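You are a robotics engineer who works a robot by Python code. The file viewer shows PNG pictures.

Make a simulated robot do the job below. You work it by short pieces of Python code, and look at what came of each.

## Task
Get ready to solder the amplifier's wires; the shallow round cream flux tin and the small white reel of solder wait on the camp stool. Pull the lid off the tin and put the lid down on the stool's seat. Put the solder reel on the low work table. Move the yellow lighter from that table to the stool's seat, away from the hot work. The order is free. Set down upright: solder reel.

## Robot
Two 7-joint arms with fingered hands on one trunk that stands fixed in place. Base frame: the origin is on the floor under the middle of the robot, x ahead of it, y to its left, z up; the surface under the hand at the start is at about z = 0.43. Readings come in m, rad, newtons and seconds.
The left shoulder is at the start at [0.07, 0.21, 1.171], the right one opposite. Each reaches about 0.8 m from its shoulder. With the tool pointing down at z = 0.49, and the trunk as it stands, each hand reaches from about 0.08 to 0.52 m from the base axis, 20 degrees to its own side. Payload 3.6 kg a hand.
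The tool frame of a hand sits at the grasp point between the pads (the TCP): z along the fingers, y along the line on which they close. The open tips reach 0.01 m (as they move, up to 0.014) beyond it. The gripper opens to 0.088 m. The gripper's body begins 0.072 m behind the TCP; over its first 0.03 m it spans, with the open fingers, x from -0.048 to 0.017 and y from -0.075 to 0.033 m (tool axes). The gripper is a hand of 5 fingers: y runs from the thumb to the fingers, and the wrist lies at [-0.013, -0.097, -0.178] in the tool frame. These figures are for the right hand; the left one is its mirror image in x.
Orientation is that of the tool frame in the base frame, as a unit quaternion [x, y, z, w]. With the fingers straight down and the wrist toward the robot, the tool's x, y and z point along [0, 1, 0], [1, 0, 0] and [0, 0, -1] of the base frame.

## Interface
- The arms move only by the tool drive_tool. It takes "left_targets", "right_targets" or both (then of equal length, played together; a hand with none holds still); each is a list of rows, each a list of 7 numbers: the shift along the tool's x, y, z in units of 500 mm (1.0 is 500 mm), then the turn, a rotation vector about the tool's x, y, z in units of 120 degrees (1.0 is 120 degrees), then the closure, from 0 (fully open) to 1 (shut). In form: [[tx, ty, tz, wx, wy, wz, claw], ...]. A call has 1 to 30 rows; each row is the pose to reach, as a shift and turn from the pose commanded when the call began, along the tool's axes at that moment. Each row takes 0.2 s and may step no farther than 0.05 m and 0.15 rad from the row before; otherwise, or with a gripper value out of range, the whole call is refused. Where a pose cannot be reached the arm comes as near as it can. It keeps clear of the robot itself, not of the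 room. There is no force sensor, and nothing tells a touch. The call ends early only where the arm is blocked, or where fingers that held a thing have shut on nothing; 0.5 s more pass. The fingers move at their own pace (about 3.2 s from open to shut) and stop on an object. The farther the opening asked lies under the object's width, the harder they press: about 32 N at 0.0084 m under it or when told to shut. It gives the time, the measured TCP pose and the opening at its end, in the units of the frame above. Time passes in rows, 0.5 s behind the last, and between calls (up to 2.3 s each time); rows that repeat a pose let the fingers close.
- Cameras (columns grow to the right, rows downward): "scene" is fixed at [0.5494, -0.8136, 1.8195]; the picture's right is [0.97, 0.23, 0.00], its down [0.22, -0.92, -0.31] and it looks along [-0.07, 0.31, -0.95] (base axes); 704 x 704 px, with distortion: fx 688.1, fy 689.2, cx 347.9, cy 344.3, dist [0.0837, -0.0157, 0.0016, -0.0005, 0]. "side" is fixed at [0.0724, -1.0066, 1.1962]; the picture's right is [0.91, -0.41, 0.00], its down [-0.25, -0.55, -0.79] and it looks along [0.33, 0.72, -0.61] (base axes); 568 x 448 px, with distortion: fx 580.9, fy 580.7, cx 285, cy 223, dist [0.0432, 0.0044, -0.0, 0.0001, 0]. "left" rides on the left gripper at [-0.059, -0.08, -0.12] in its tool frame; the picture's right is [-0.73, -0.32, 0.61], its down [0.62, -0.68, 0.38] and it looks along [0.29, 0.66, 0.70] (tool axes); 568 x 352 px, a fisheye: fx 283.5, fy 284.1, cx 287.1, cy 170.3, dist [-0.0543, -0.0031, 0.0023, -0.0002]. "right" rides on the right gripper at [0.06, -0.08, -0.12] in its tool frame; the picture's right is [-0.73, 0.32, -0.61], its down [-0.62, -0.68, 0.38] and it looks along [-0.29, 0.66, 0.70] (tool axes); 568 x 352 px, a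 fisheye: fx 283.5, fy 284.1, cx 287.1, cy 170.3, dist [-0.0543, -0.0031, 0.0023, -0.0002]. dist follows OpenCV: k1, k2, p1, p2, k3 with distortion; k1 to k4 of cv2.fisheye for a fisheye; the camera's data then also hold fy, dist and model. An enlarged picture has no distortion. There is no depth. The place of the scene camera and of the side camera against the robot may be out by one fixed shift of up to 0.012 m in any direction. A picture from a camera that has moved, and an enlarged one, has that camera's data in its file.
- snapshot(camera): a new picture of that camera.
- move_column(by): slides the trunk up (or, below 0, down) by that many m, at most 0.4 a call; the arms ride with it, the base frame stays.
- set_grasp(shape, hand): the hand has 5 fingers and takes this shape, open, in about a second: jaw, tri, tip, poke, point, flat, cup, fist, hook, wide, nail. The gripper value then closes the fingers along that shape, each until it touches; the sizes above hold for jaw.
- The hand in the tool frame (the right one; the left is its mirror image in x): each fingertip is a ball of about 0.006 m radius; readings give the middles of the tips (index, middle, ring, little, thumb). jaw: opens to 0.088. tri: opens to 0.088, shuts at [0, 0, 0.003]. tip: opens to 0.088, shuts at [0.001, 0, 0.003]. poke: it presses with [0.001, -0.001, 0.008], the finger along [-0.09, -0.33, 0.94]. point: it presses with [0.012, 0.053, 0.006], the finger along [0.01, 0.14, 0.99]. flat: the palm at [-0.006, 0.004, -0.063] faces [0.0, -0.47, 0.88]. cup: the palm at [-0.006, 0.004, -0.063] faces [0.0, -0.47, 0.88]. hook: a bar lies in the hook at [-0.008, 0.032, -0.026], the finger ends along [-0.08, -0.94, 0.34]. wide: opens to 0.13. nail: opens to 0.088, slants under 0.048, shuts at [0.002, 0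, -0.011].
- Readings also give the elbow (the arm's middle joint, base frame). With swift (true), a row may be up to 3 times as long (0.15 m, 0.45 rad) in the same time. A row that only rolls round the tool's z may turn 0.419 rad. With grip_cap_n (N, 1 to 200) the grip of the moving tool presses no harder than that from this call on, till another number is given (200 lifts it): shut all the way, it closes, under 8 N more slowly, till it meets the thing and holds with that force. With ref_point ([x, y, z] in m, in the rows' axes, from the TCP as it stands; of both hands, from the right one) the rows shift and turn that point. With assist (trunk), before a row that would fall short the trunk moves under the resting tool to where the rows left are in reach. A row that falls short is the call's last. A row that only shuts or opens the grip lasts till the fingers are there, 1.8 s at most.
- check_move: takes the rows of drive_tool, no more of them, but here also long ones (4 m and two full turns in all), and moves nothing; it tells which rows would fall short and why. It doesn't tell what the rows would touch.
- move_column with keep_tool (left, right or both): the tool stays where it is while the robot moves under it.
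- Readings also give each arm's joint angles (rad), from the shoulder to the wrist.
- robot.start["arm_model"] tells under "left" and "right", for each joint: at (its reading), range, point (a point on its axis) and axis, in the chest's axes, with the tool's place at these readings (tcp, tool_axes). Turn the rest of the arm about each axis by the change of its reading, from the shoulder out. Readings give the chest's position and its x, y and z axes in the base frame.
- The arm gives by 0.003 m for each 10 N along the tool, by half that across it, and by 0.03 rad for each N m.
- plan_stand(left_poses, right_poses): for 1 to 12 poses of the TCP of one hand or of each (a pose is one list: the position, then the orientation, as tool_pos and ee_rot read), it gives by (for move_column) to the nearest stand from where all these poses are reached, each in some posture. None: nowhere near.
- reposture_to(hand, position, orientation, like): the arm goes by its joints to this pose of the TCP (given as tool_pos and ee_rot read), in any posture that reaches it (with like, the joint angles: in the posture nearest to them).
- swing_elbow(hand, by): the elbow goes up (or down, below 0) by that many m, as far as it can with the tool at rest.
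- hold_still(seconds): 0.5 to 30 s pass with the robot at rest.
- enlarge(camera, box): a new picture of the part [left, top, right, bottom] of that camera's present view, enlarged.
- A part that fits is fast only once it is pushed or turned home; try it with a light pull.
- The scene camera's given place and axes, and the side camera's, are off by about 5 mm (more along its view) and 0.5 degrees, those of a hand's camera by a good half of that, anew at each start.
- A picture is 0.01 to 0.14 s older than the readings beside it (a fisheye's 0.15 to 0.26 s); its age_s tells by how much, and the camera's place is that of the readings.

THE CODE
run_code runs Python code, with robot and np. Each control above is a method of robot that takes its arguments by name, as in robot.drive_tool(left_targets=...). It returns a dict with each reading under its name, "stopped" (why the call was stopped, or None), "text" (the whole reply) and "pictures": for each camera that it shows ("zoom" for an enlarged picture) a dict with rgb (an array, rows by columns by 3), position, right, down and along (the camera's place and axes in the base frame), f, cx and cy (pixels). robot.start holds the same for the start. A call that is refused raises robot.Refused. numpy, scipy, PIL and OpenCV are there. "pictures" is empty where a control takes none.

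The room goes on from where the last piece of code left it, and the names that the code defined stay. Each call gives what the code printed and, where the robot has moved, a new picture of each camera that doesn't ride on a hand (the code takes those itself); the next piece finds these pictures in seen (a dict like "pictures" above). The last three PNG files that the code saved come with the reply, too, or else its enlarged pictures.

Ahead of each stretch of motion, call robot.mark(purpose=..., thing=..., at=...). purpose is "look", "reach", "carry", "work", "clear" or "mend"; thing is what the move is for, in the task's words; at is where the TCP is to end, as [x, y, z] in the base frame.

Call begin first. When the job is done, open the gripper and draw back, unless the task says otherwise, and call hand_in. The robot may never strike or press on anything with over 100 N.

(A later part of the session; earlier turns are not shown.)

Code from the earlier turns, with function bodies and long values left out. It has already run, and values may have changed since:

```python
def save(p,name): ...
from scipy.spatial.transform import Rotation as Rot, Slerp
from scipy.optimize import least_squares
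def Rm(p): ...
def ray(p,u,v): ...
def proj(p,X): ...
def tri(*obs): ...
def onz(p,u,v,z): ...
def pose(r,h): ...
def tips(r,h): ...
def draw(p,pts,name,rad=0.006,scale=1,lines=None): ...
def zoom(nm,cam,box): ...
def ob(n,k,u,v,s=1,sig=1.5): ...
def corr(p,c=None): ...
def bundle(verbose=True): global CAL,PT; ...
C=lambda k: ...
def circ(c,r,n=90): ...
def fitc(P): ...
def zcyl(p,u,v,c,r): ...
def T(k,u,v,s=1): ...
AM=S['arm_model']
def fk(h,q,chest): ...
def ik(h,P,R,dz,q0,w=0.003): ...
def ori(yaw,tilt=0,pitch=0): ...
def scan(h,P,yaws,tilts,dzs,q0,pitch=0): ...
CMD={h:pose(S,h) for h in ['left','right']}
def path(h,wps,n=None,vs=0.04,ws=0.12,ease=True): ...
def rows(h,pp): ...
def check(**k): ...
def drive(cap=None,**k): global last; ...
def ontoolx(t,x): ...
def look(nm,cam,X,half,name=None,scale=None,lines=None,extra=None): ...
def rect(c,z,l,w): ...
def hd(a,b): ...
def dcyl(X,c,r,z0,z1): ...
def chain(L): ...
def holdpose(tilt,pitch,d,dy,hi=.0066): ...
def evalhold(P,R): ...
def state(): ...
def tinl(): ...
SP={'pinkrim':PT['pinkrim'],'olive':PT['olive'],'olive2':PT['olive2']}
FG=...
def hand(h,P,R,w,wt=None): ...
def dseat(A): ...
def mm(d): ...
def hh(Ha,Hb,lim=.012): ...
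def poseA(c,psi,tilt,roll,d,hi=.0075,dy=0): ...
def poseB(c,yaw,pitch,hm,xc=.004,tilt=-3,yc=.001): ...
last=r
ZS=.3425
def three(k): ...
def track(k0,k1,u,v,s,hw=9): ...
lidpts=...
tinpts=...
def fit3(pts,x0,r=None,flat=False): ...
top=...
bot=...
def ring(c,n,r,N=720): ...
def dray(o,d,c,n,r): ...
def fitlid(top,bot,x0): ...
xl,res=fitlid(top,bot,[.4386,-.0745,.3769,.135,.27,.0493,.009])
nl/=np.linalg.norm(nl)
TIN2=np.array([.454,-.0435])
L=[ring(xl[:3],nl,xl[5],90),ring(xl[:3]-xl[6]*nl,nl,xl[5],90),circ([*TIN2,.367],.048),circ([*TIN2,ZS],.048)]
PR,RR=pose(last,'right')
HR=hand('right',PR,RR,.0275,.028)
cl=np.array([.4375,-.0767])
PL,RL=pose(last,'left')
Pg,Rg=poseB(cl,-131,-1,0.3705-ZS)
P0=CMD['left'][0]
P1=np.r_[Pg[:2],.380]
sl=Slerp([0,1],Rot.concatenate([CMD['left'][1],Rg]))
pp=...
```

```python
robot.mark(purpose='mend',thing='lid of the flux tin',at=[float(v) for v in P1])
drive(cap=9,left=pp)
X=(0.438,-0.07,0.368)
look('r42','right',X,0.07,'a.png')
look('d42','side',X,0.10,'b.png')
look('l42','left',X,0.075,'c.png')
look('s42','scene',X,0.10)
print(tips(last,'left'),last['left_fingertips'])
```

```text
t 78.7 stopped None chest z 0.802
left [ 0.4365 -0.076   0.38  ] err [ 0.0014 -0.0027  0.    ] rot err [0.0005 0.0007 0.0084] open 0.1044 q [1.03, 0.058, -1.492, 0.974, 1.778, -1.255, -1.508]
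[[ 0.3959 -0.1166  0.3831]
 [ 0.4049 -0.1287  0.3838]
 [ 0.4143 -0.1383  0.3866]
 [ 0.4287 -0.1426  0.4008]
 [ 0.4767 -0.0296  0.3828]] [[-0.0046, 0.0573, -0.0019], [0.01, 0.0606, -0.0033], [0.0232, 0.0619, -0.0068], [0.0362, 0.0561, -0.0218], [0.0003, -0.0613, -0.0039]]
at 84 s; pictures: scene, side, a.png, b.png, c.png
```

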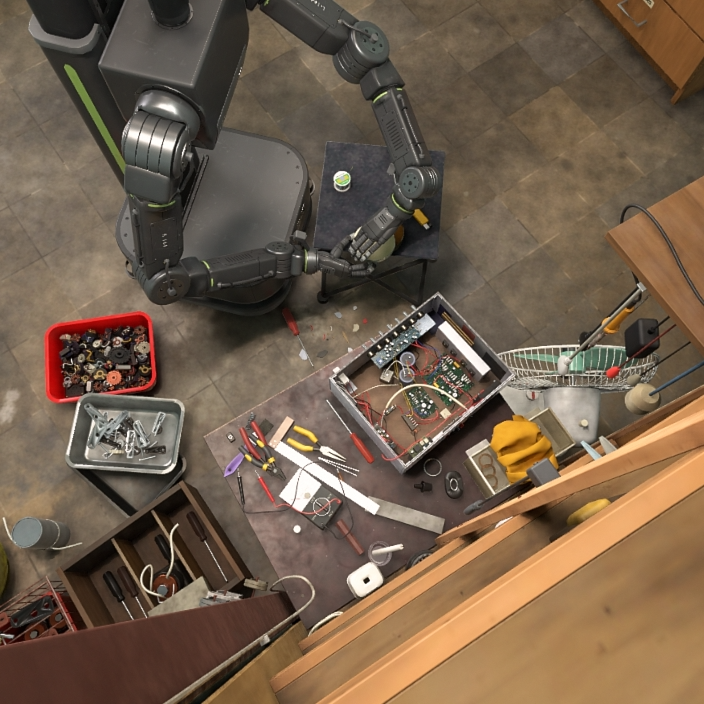

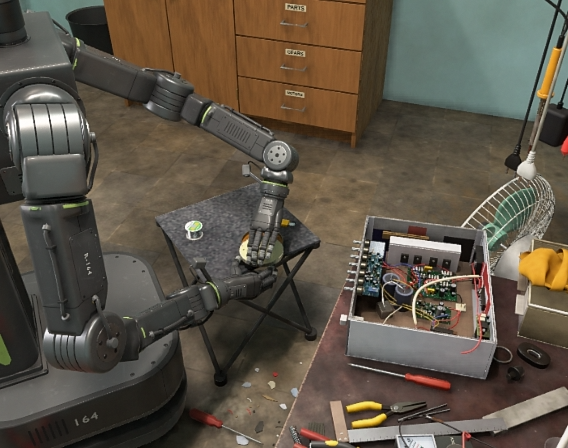

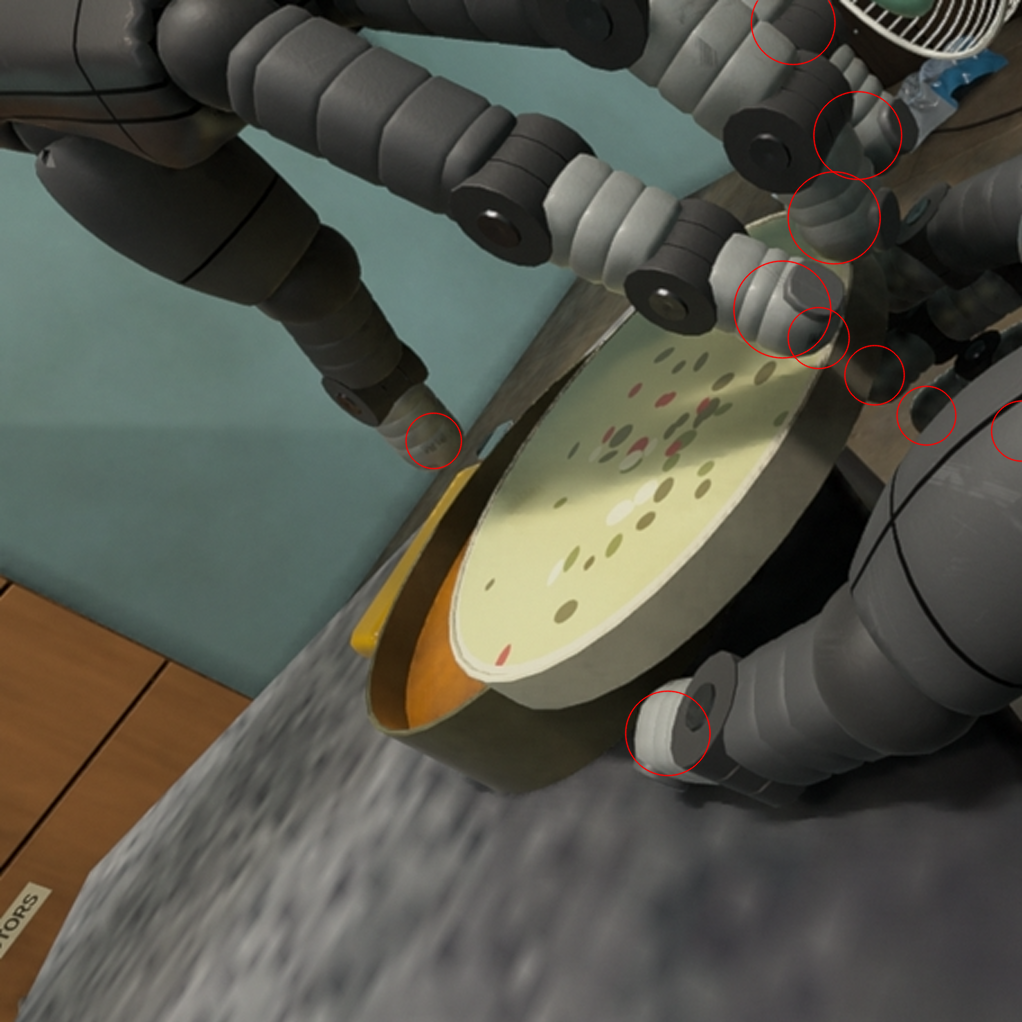

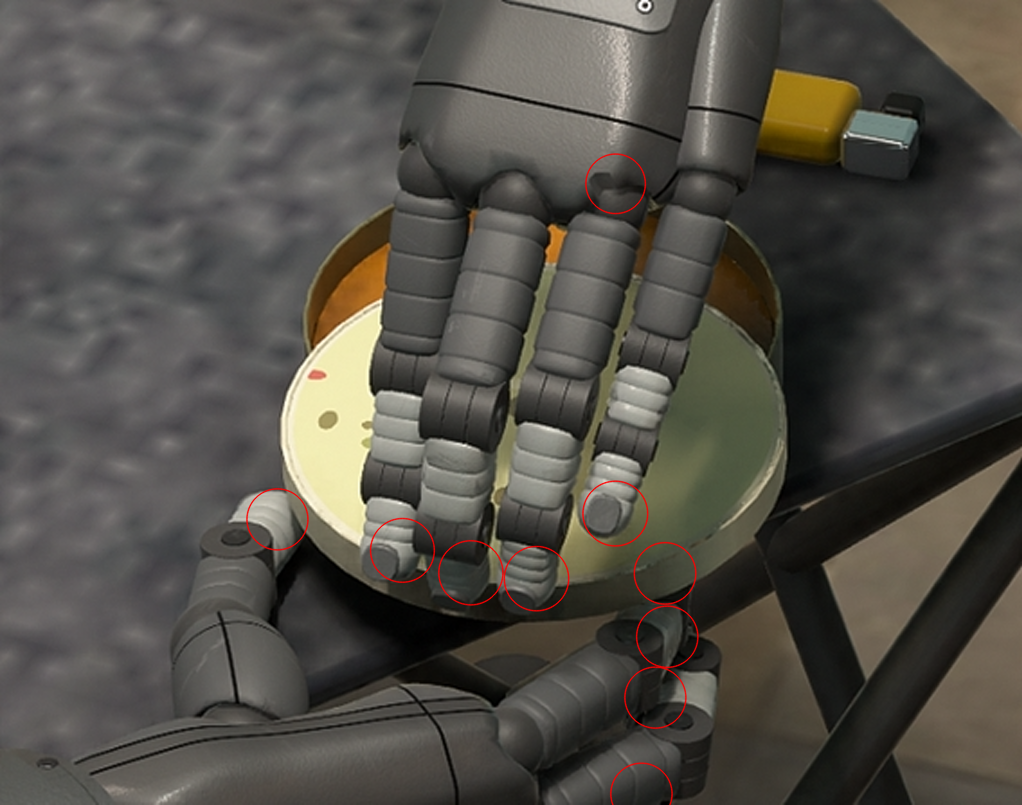

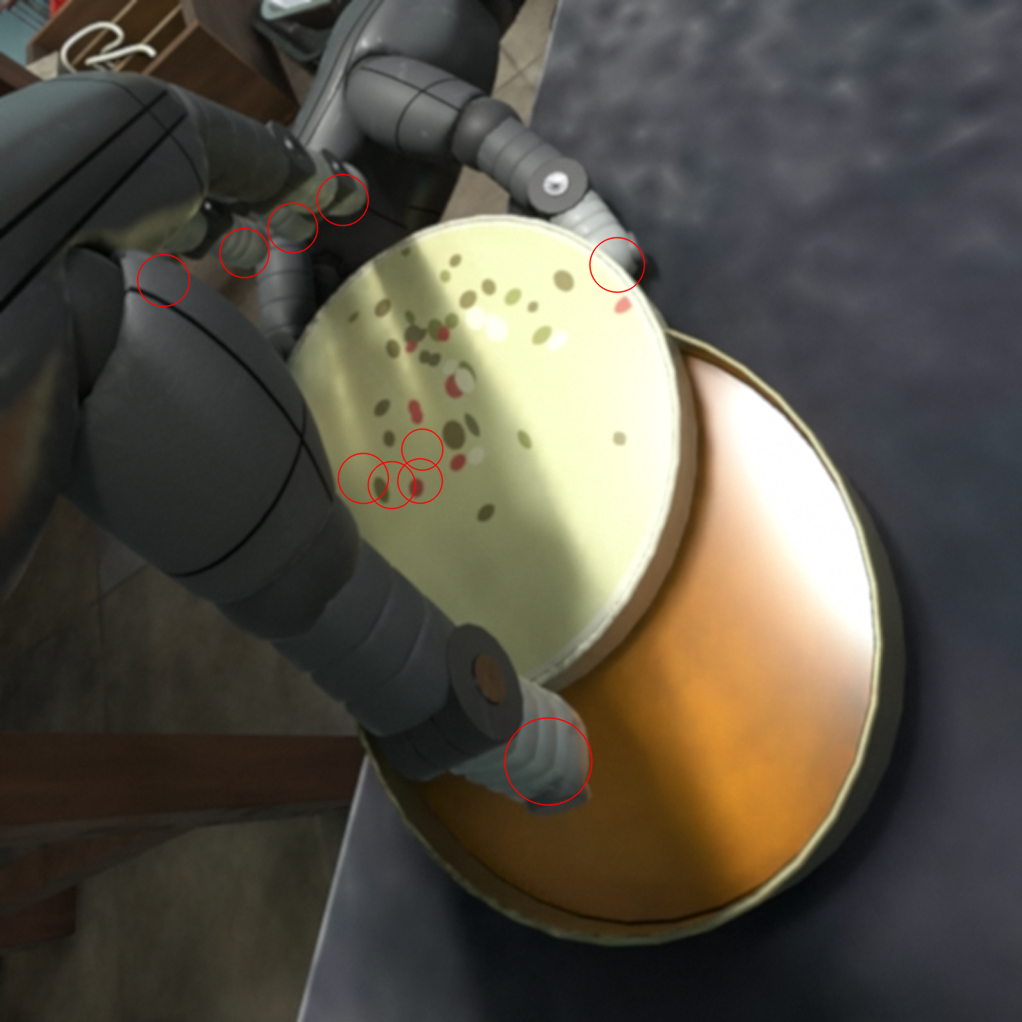

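```python
top=[T('l42',u,v,1.8) for u,v in [(310,325),(385,252),(450,220),(500,215),(570,232),(640,290),(675,365),(679,450),(655,545),(610,622),(550,675)]]+[T('d42',u,v,1.8) for u,v in [(280,430),(298,372),(345,323),(290,480),(330,533),(786,425),(765,358),(712,308),(770,487),(720,543),(640,576)]]+[T('r42',u,v,1.8) for u,v in [(450,630),(462,560),(500,485),(580,368),(465,672),(495,682),(560,662),(650,597),(740,500),(800,405),(850,290)]]
bot=[T('r42',u,v,1.8) for u,v in [(540,709),(590,702),(670,655),(750,578),(830,472)]]+[T('d42',u,v,1.8) for u,v in [(330,562),(390,596),(560,619),(700,583),(765,523)]]+[T('l42',u,v,1.8) for u,v in [(696,450),(680,545),(640,620),(580,680)]]
xl,res=fitlid(top,bot,[.4375,-.077,.371,0.001,0.001,.0493,.009]); print(xl,res)
flux=[T('l42',u,v,1.8) for u,v in [(450,835),(510,888),(570,915),(650,922),(730,905)]]+[T('r42',u,v,1.8) for u,v in [(407,700),(415,655),(440,590)]]+[T('d42',u,v,1.8) for u,v in [(314,335),(330,298),(365,260)]]
for o in flux:
    zz=least_squares(lambda z:np.linalg.norm(onz(*o,z[0])[:2]-TIN2)-.0465,[.362]).x[0]; print(o[0]['cam'],round(zz,4),end='; ')
tp=[T('l42',u,v,1.8) for u,v in [(670,328),(760,380),(840,480),(880,620),(865,755),(810,860),(720,925),(620,942),(510,915),(420,840),(375,765)]]
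print(fit3(tp,[.45,-.035,.368,0,0,.048],r=.048,flat=True))
print(fit3(top[:11],[.4375,-.077,.371,0,0,.048],r=.0494,flat=True))
print('pink',tri(T('l42',623,305,1.8),T('d42',317,375,1.8),T('r42',503,655,1.8)))
print('big',tri(T('l42',563,280,1.8),T('d42',327,420,1.8),T('r42',566,611,1.8)))
print('olive',tri(T('l42',619,438,1.8),T('r42',490,584,1.8)))
print('far',tri(T('l42',486,512,1.8),T('r42',574,451,1.8)))
print('near',tri(T('l42',383,307,1.8),T('r42',765,373,1.8)))
nl=np.array([xl[3],xl[4],1]); nl/=np.linalg.norm(nl)
L=[ring(xl[:3],nl,xl[5],90),ring(xl[:3]-xl[6]*nl,nl,xl[5],90),circ([*TIN2,.367],.048)]
draw(C('s42'),tips(last,'left'),'a.png',scale=1.4,lines=L)
```

```text
[ 0.4386 -0.0779  0.3692 -0.0017 -0.0013  0.0494  0.0084] [ 0.  -0.2  0.3 -0.1 -0.4 -0.2  0.1 -0.3 -0.4 -0.3 -0.4  0.2  0.6  0.6
  0.1  0.2 -0.2  0.   0.4  0.3  1.   0.  -0.4  0.1 -0.5 -0.1 -0.2 -0.1
 -0.1  0.   0.1 -0.4  0.   0.   0.5  0.5  0.3  0.5 -0.1 -0.7 -1.2 -0.
 -0.3 -0.2  0.1  0.3  0.5 -0.1]
left 0.3618; left 0.363; left 0.3633; left 0.3616; left 0.3682; right 0.357; right 0.3573; right 0.3578; side 0.3563; side 0.3575; side 0.3581; ((array([ 0.4549, -0.0445,  0.3655]), array([0., 0., 1.]), 0.048), np.float64(0.0003993981105574751), np.float64(0.00021489182720246604))
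((array([ 0.4384, -0.0783,  0.3687]), array([0., 0., 1.]), 0.0494), np.float64(0.0003513141012772697), np.float64(0.00020639769711010907))
pink (array([ 0.4053, -0.0471,  0.3697]), [0.0001, 0.0006, 0.0006])
big (array([ 0.4022, -0.061 ,  0.3697]), [0.0002, 0.0008, 0.0007])
olive (array([ 0.4291, -0.0403,  0.3691]), [0.0001, 0.0001])
far (array([ 0.4491, -0.0603,  0.3691]), [0.0003, 0.0003])
near (array([ 0.4156, -0.1044,  0.3692]), [0.0, 0.0])
at 84 s; pictures: a.png
```

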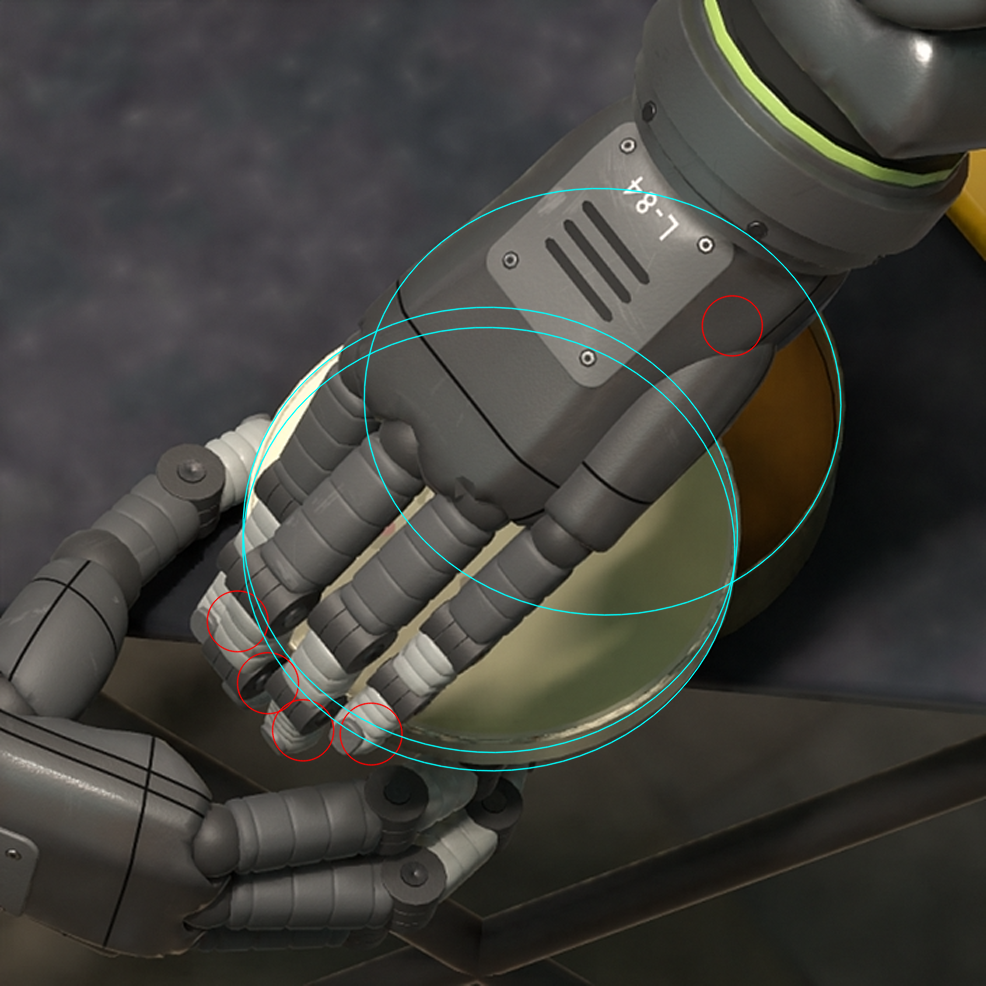

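```python
PL,RL=pose(last,'left')
for nm,o in dict(thumbIP=[T('l42',487,678,1.8),T('r42',350,402,1.8)],idxDIP=[T('l42',340,172,1.8),T('r42',668,300,1.8)],idxPIP=[T('l42',290,143,1.8),T('r42',497,228,1.8)]).items():
    X,e=tri(*o); print(nm,RL.inv().apply(X-PL),e)
X=(0.33,0.072,0.37)
look('s43','scene',X,0.10,'a.png')
look('d43','side',X,0.10,'b.png')
look('l43','left',X,0.05,'c.png')
```

```text
thumbIP [-0.0064 -0.0534 -0.0228] [0.0002, 0.0002]
idxDIP [-0.0118  0.052  -0.0129] [0.0002, 0.0002]
idxPIP [-0.0143  0.0437 -0.0325] [0.0005, 0.0005]
at 85 s; pictures: a.png, b.png, c.png
```

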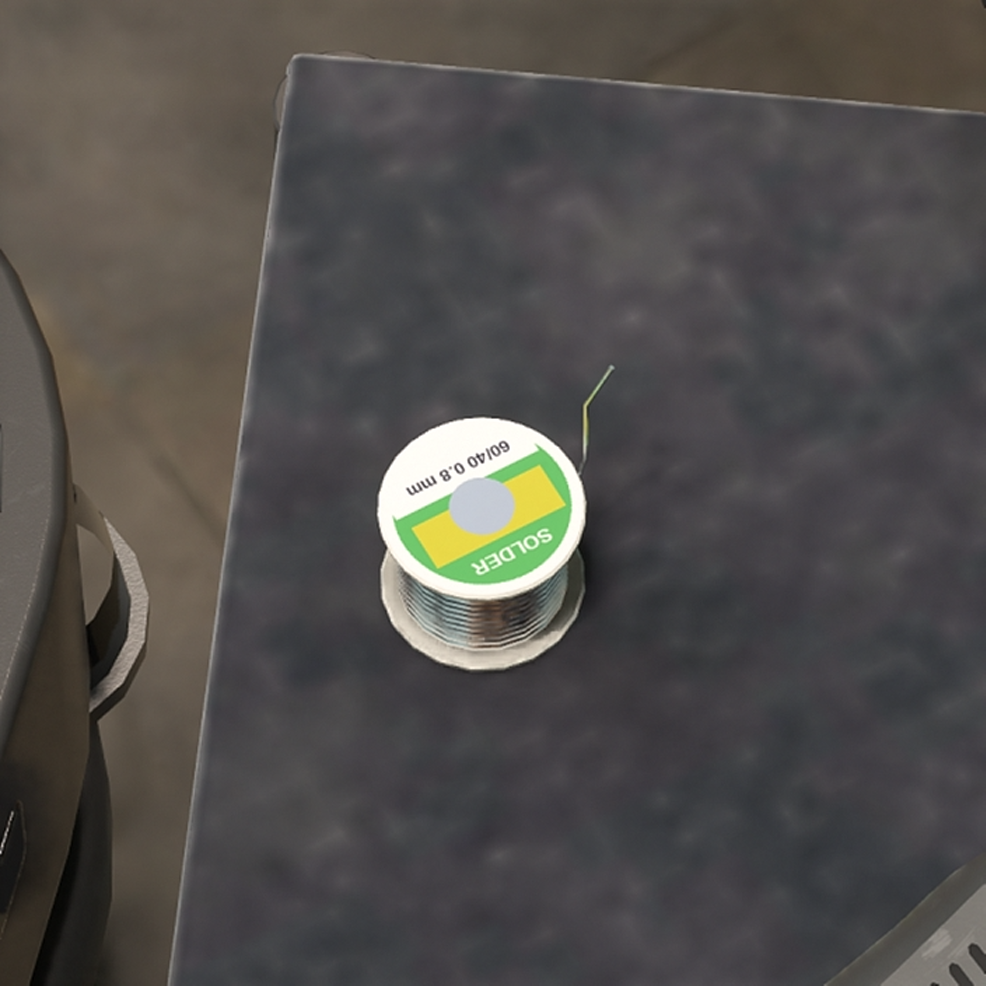

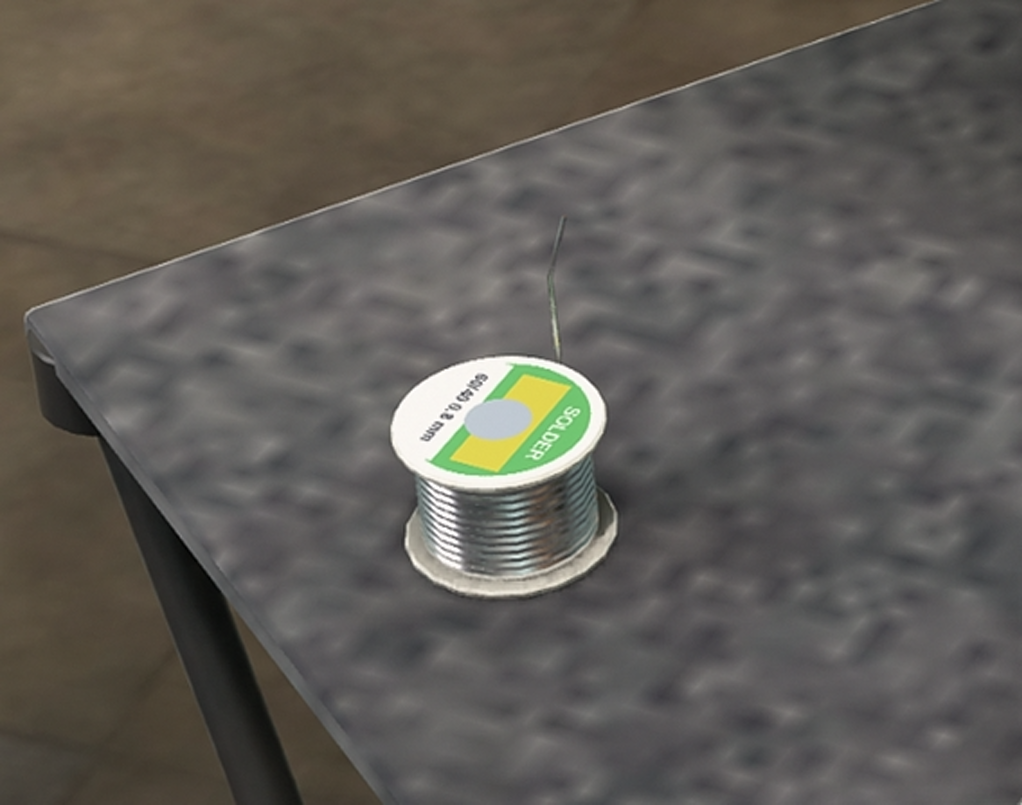

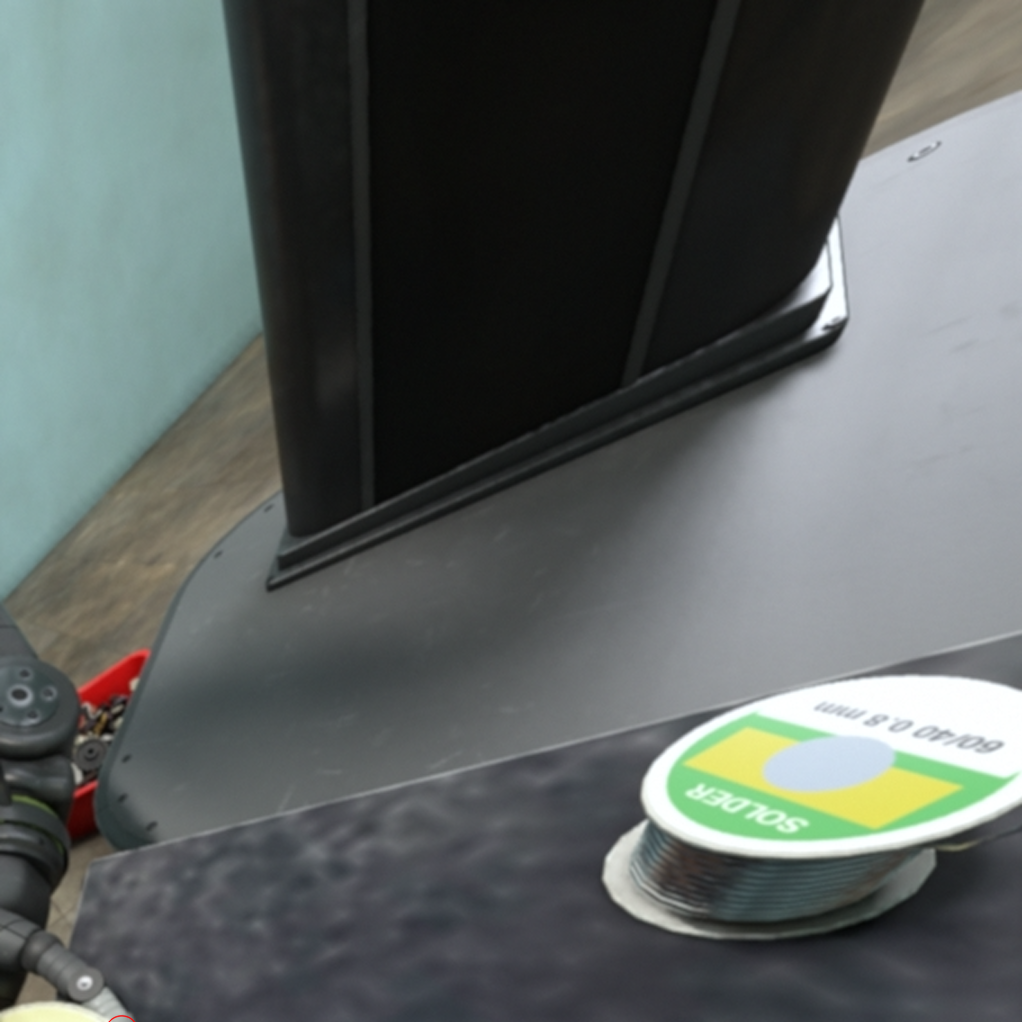

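```python
print('reel',tri(T('s43',481,506,1.4),T('d43',498,419,1.8),T('l43',830,763,1.8)))
W=[tri(T('s43',612,366,1.4),T('d43',563,216,1.8)),tri(T('s43',586,404,1.4),T('d43',550,279,1.8)),tri(T('s43',586,450,1.4),T('d43',558,352,1.8))]
print(W)
REEL=np.array([.3259,.069])
for w,_ in W: d=w[:2]-REEL; print(np.degrees(np.arctan2(d[1],d[0])),np.linalg.norm(d))
print(np.array(AM['right']['range']).T)
q0=np.array(last['right_joint angles']); print(q0)
for dz in (-.37,-.27):
  for yaw in (-20,0,20,45,70,90,110,130):
    for tilt in (0,):
        q,e,el=ik('right',np.r_[REEL,.362],ori(yaw,tilt),dz,q0); print(dz,yaw,tilt,q.round(2),round(e,4))
print('table')
for dz in (-.37,-.27):
  for yaw in (-60,-30,0,20,45,65,90):
        q,e,el=ik('right',np.array([.40,-.515,.45]),ori(yaw,0),dz,q0); print(dz,yaw,q.round(2),round(e,4))
look('s44','scene',(.40,-.52,.43),0.15,'a.png',lines=[circ([.40,-.515,.43],.0205)])
look('d44','side',(.42,-.50,.46),0.13,'b.png',lines=[circ([.40,-.515,.43],.0205)])
```

```text
reel (array([0.326 , 0.0692, 0.3709]), [0.0003, 0.0002, 0.0005])
[(array([0.3477, 0.0879, 0.4001]), [0.0, 0.0]), (array([0.3431, 0.086 , 0.3879]), [0.0002, 0.0002]), (array([0.3431, 0.087 , 0.3698]), [0.0004, 0.0004])]
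40.88732129942354 0.02883182190134263
44.543208844335844 0.024167436822922876
46.29530371734726 0.024855611113020294
[[-1.1519 -0.4014 -2.5656  0.0349 -2.8623 -1.4137 -3.002 ]
 [ 2.9671  2.5656  2.5656  2.5133  2.8623  1.4137  3.002 ]]
[-0.171  0.476 -0.74   1.564  1.271  0.513  0.651]
-0.37 -20 0 [-0.34 -0.35 -0.74  1.74  2.13  1.32 -2.16] 0.0001
-0.37 0 0 [-0.3  -0.22 -0.76  1.85 -0.76 -1.24  0.67] 0.0001
-0.37 20 0 [-0.24 -0.09 -0.76  1.92 -0.45 -1.19  0.36] 0.0001
-0.37 45 0 [ 0.74  0.38 -1.67  1.95  0.17 -1.11  1.  ] 0.0
-0.37 70 0 [ 0.71  0.43 -1.55  1.89  0.52 -0.88  0.34] 0.0
-0.37 90 0 [ 0.77  0.42 -1.53  1.8   0.92 -0.83 -0.21] 0.0
-0.37 110 0 [ 0.88  0.36 -1.6   1.68  1.31 -0.85 -0.71] 0.0
-0.37 130 0 [ 1.04  0.26 -1.76  1.54 -1.48  0.91  1.98] 0.0
-0.27 -20 0 [-0.19 -0.25 -0.76  1.39  2.21  1.19 -1.84] 0.0001
-0.27 0 0 [-0.13 -0.07 -0.87  1.5  -0.69 -1.09  1.04] 0.0
-0.27 20 0 [-0.03  0.09 -0.98  1.58 -0.41 -0.99  0.78] 0.0
-0.27 45 0 [ 0.24  0.28 -1.25  1.6   0.   -0.84  0.55] 0.0
-0.27 70 0 [ 0.38  0.32 -1.3   1.55  0.49 -0.72 -0.05] 0.0
-0.27 90 0 [ 0.5   0.3  -1.37  1.45  0.92 -0.73 -0.58] 0.0
-0.27 110 0 [ 0.64  0.25 -1.49  1.32  1.3  -0.81 -1.05] 0.0
-0.27 130 0 [ 0.77  0.15 -1.63  1.16  1.59 -0.93 -1.45] 0.0
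table
-0.37 -60 [-1.02  2.56 -0.51  1.86  2.85  0.41  0.61] 0.036
-0.37 -30 [ 0.3   1.66 -0.97  1.89  0.57 -0.63  1.48] 0.0
-0.37 0 [ 0.18  1.7  -0.9   1.74  1.32 -0.2   0.34] 0.0
-0.37 20 [-0.32  1.74 -0.47  1.6  -0.41  0.31  1.86] 0.0
-0.37 45 [-0.85  1.79  0.    1.38 -0.18  0.68  1.34] 0.0001
-0.37 65 [ 0.98  1.43 -1.49  1.19 -0.71  1.08  1.37] 0.0
-0.37 90 [ 1.37  1.27 -1.99  0.98 -0.64  1.35  0.98] 0.0002
-0.27 -60 [ 1.38  1.32 -2.56  1.64  2.85  0.68 -0.23] 0.0723
-0.27 -30 [ 0.02  1.37 -0.75  1.64  0.35 -0.58  1.49] 0.0
-0.27 0 [ 0.08  1.41 -0.85  1.49  1.22 -0.16  0.25] 0.0
-0.27 20 [ 0.51  1.4  -1.31  1.34 -0.52  0.32  1.78] 0.0
-0.27 45 [ 0.45  1.29 -1.1   1.09 -0.65  0.77  1.46] 0.0
-0.27 65 [ 0.8   1.19 -1.52  0.86 -0.54  1.05  1.12] 0.0
-0.27 90 [ 1.    0.98 -1.9   0.51 -0.44  1.37  0.72] 0.0004
at 85 s; pictures: a.png, b.png
```

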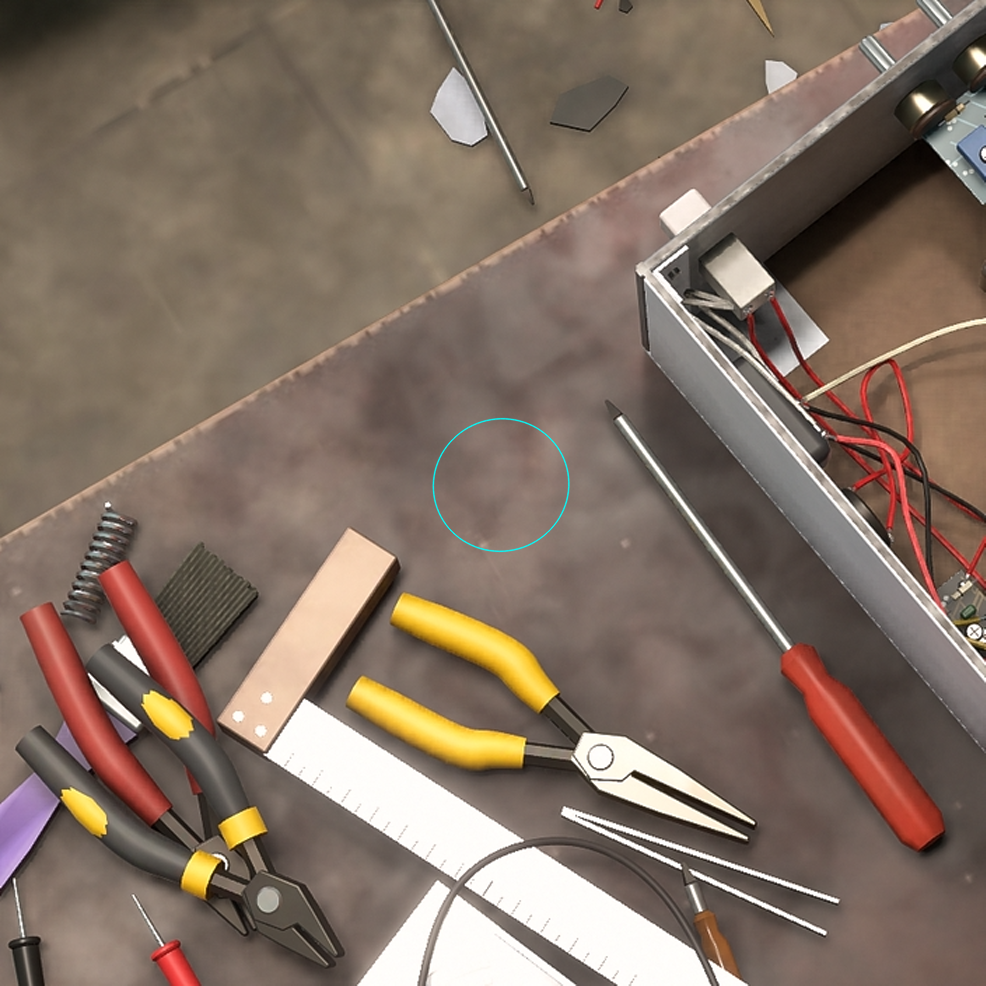

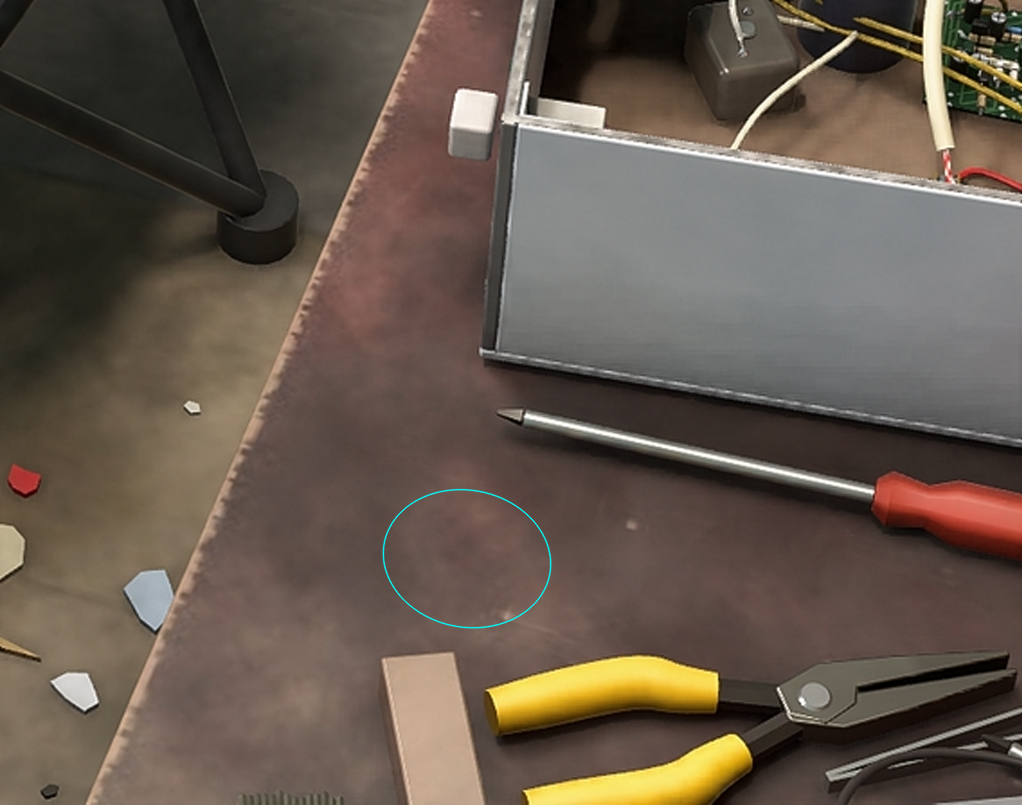

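```python
uA3=np.array([.588,.809,0]); PR0,RR0=CMD['right']
ppR=path('right',[(PR0-.03*uA3,RR0,.5),(PR0-.06*uA3+[0,0,.002],RR0,.5),(np.array([.352,-.165,.375]),ori(-20,72),.5)],n=10,vs=.02)
PL0,RL0=CMD['left']; PLg=PL0+RL0.apply([-.001,0,0]); PLg[2]=.365
ppL=[(PL0+a*(PLg-PL0),RL0,.15) for a in (0,0,0,.05,.2,.42,.65,.85,.96,1)]
off=pose(last,'left')[0]-PL0
for a,b in zip(ppL,ppR):
    HR=hand('right',b[0],b[1],.0275,.028); print(b[0],hh(hand('left',a[0]+off,a[1],.061),HR,.015))
r=check(left=ppL,right=ppR)
if 'every row is in reach' in r['text']:
    robot.mark(purpose='reach',thing='lid of the flux tin',at=[float(v) for v in PLg+off])
    drive(left=ppL,right=ppR)
    X=(0.438,-0.07,0.368)
    look('r45','right',X,0.08,'a.png')
    look('d45','side',X,0.10,'b.png')
    look('l45','left',X,0.075,'c.png')
    print(tips(last,'left'),last['left_fingertips'])
```

```text
[ 0.4158 -0.0925  0.3488] {'middle/index': 12.1, 'ring/index': 11.7}
[ 0.4091 -0.1017  0.3488] {'middle/index': 14.2, 'ring/index': 14.1}
[ 0.4008 -0.1131  0.3488] {}
[ 0.3924 -0.1253  0.3494] {}
[ 0.3841 -0.1361  0.3507] {}
[ 0.3762 -0.1447  0.3534] {}
[ 0.3684 -0.1525  0.3583] {}
[ 0.3608 -0.1591  0.365 ] {}
[ 0.3549 -0.1633  0.3715] {}
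[ 0.352 -0.165  0.375] {}
every row is in reach
left fingertips at the last pose, as now bent (base frame): [[0.392, -0.116, 0.368], [0.402, -0.127, 0.368], [0.411, -0.137, 0.371], [0.425, -0.142, 0.386], [0.474, -0.028, 0.367]]
right fingertips at the last pose, as now bent (base frame): [[0.389, -0.175, 0.378], [0.389, -0.179, 0.365], [0.387, -0.185, 0.352], [0.382, -0.201, 0.344], [0.315, -0.149, 0.373]]
t 87.3 stopped None chest z 0.802
left [ 0.4337 -0.0748  0.3642] err [-0.0007 -0.0021 -0.0008] rot err [0.0024 0.     0.0083] open 0.1102 q [1.004, 0.037, -1.492, 0.92, 1.77, -1.244, -1.548]
right [ 0.3524 -0.1664  0.3728] err [ 0.0004 -0.0014 -0.0022] rot err [ 0.0011  0.0002 -0.0021] open 0.0652 q [-0.258, 0.955, -0.791, 1.817, 1.131, 0.447, 0.841]
[[ 0.3911 -0.1163  0.3698]
 [ 0.4021 -0.1275  0.3679]
 [ 0.4115 -0.1371  0.3707]
 [ 0.4245 -0.1425  0.3858]
 [ 0.4739 -0.0285  0.3671]] [[-0.0057, 0.0593, -0.0044], [0.01, 0.0606, -0.0033], [0.0232, 0.0619, -0.0068], [0.0358, 0.0578, -0.0227], [0.0003, -0.0613, -0.0039]]
at 87 s; pictures: scene, side, a.png, b.png, c.png
```

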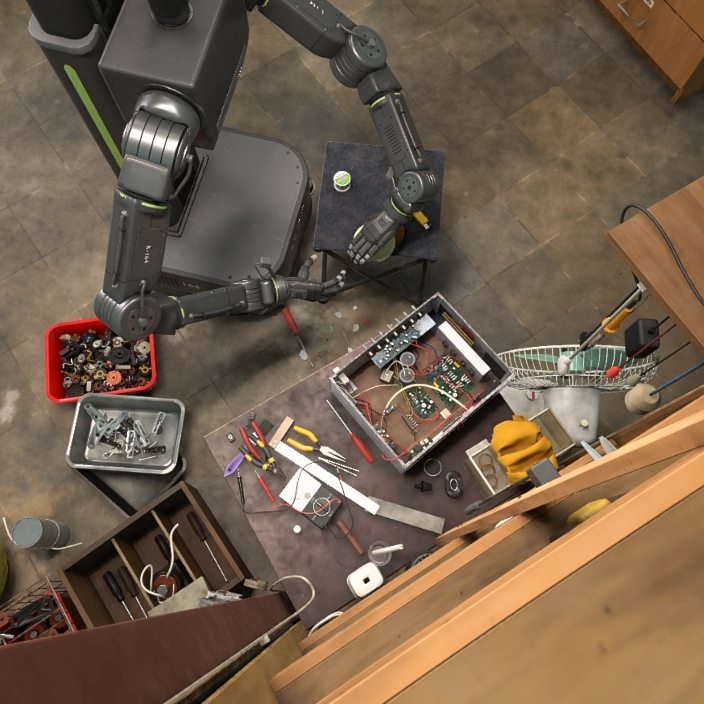

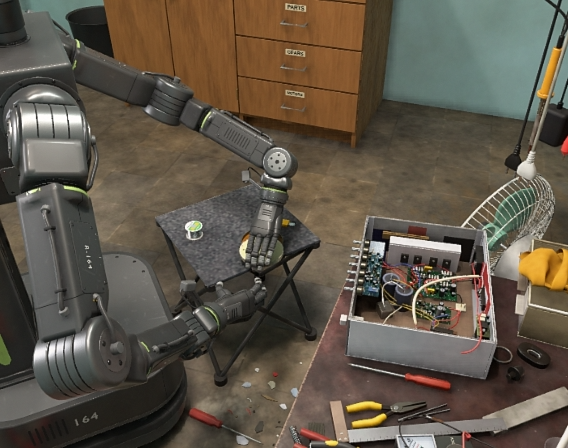

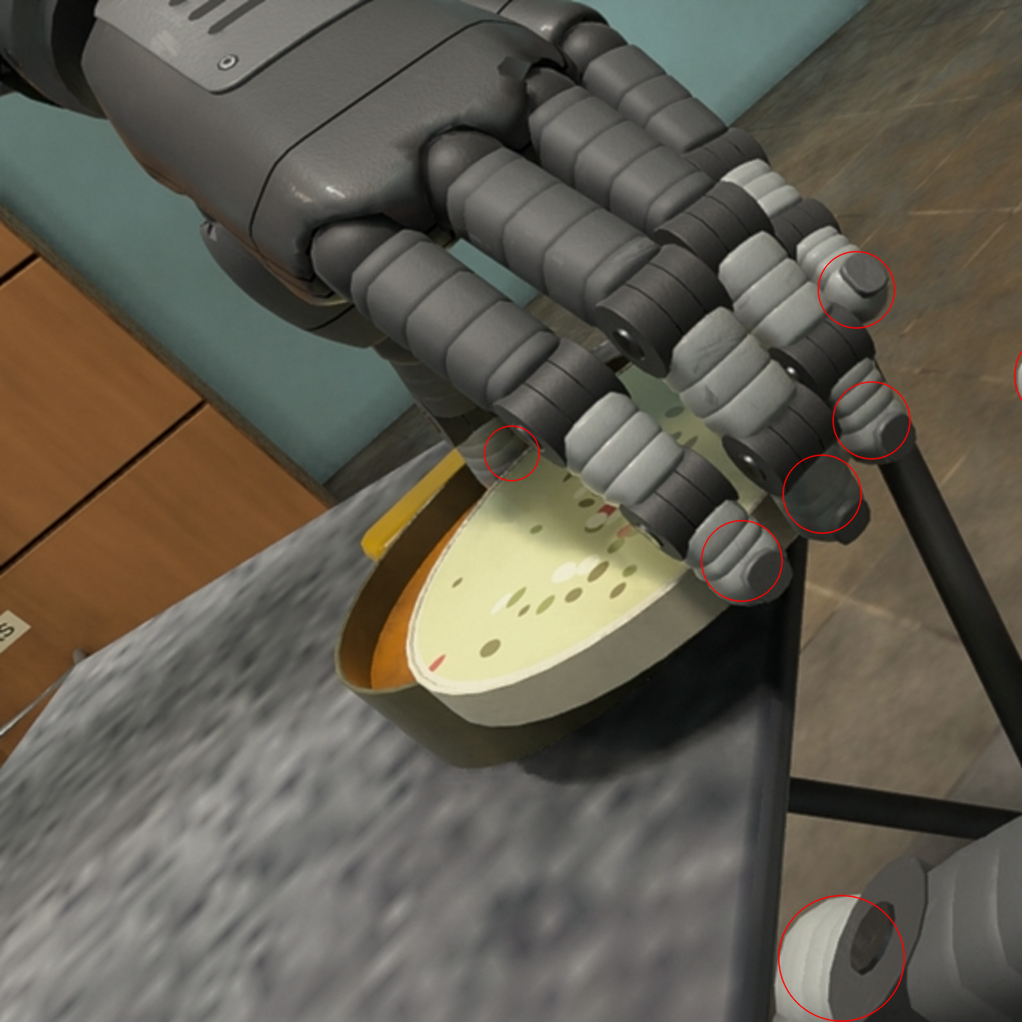

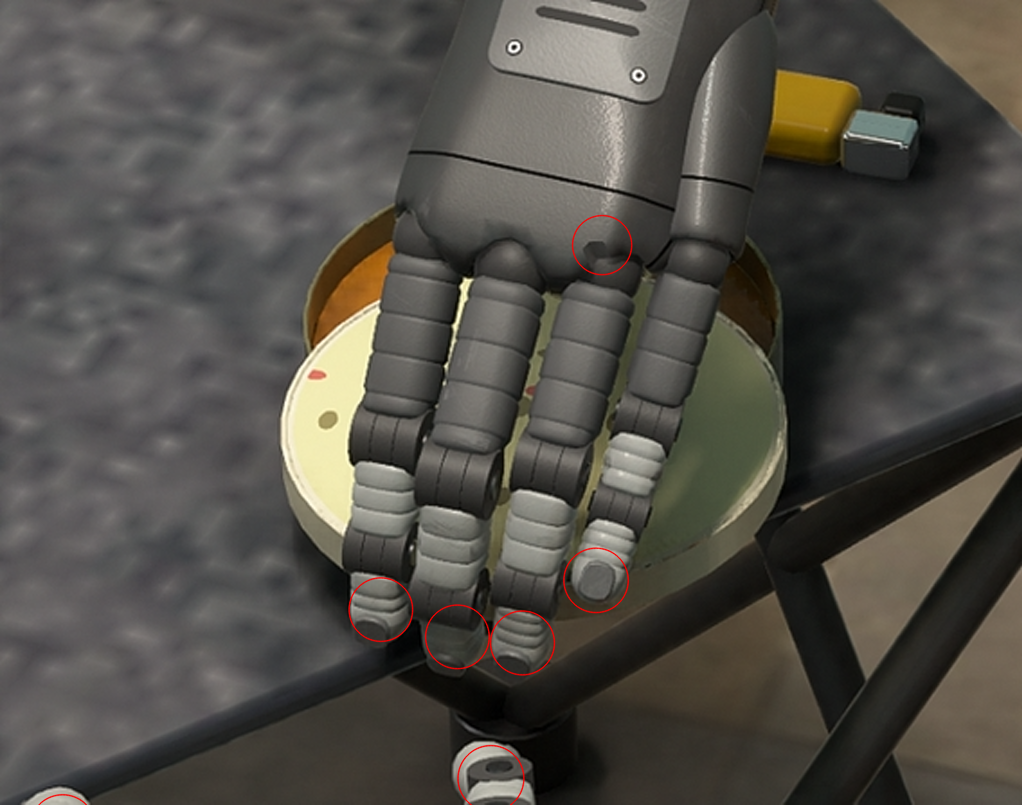

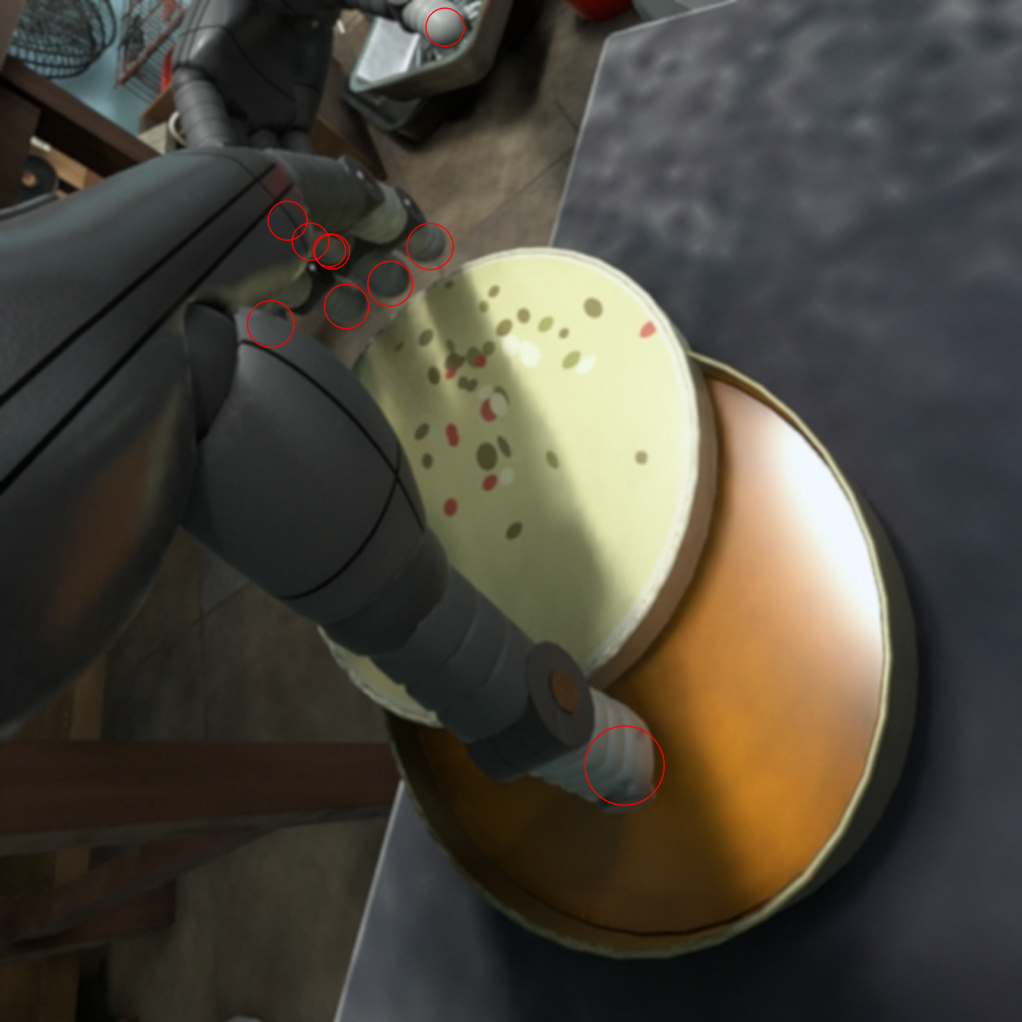

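```python
def lidpose(k,obs):
    """lid pose from its spots in one picture (spots' places known from the level rest)"""
    p=C(k); P3=np.array([SP[n] for n in obs])-LC0; uv=np.array([T(k,*obs[n],1.8)[1:] for n in obs])
    PL,RL=pose(last,'left')
    s=least_squares(lambda x:(proj(p,x[:3]+Rot.from_rotvec(x[3:]).apply(P3))-uv).ravel(),[*PL,0,0,0])
    n=Rot.from_rotvec(s.x[3:]).apply([0,0,1])
    print('lid centre',s.x[:3],'normal',n,'in tool',RL.inv().apply(s.x[:3]-PL),RL.inv().apply(n),'res',abs(s.fun).max().round(2)); return s.x
spx=dict(pink=(623,305),big=(563,280),olive=(619,438),far=(486,512),near=(383,307),red=(416,488),mid=(454,435),o2=(524,439))
SP={n:onz(*T('l42',*uv,1.8),.3687) for n,uv in spx.items()}; LC0=np.array([.4384,-.0783,.3687])
x=lidpose('l45',dict(pink=(648,329),big=(593,307),olive=(641,457),far=(514,530),near=(426,337),red=(450,507),mid=(487,456),o2=(552,459)))
PL,RL=pose(last,'left'); print('lid top over TCP',x[2]-PL[2])
Pc=CMD['left'][0]+[0,0,np.clip(x[2]-PL[2]-.004,-.001,.001)]
robot.mark(purpose='reach',thing='lid of the flux tin',at=[float(v) for v in Pc+off])
drive(cap=4,left=[(Pc,RL0,c) for c in (.20,.25,.30,.36)])
X=(0.438,-0.07,0.368)
look('r46','right',X,0.08,'a.png')
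look('d46','side',X,0.10,'b.png')
look('l46','left',X,0.075,'c.png')
print(tips(last,'left'),last['left_fingertips'])
```

```text
lid centre [ 0.4375 -0.0791  0.3682] normal [-0.0039 -0.0016  1.    ] in tool [ 0.0055  0.0009 -0.0043] [-0.0558  0.0194 -0.9983] res 0.23
lid top over TCP 0.004010220288768462
t 89.9 stopped None chest z 0.8021
left [ 0.435  -0.0752  0.3648] err [ 0.0006 -0.0025 -0.0002] rot err [0.0024 0.     0.0083] open 0.093 q [1.005, 0.037, -1.492, 0.922, 1.77, -1.246, -1.546]
[[ 0.3971 -0.1129  0.3663]
 [ 0.4071 -0.1221  0.3638]
 [ 0.4192 -0.1289  0.3646]
 [ 0.4335 -0.1336  0.3787]
 [ 0.4683 -0.0341  0.3643]] [[-0.0044, 0.0533, -0.0004], [0.0093, 0.0538, 0.0013], [0.0229, 0.0511, -0.0002], [0.036, 0.0456, -0.0152], [-0.0014, -0.0529, -0.0003]]
at 90 s; pictures: scene, side, a.png, b.png, c.png
```

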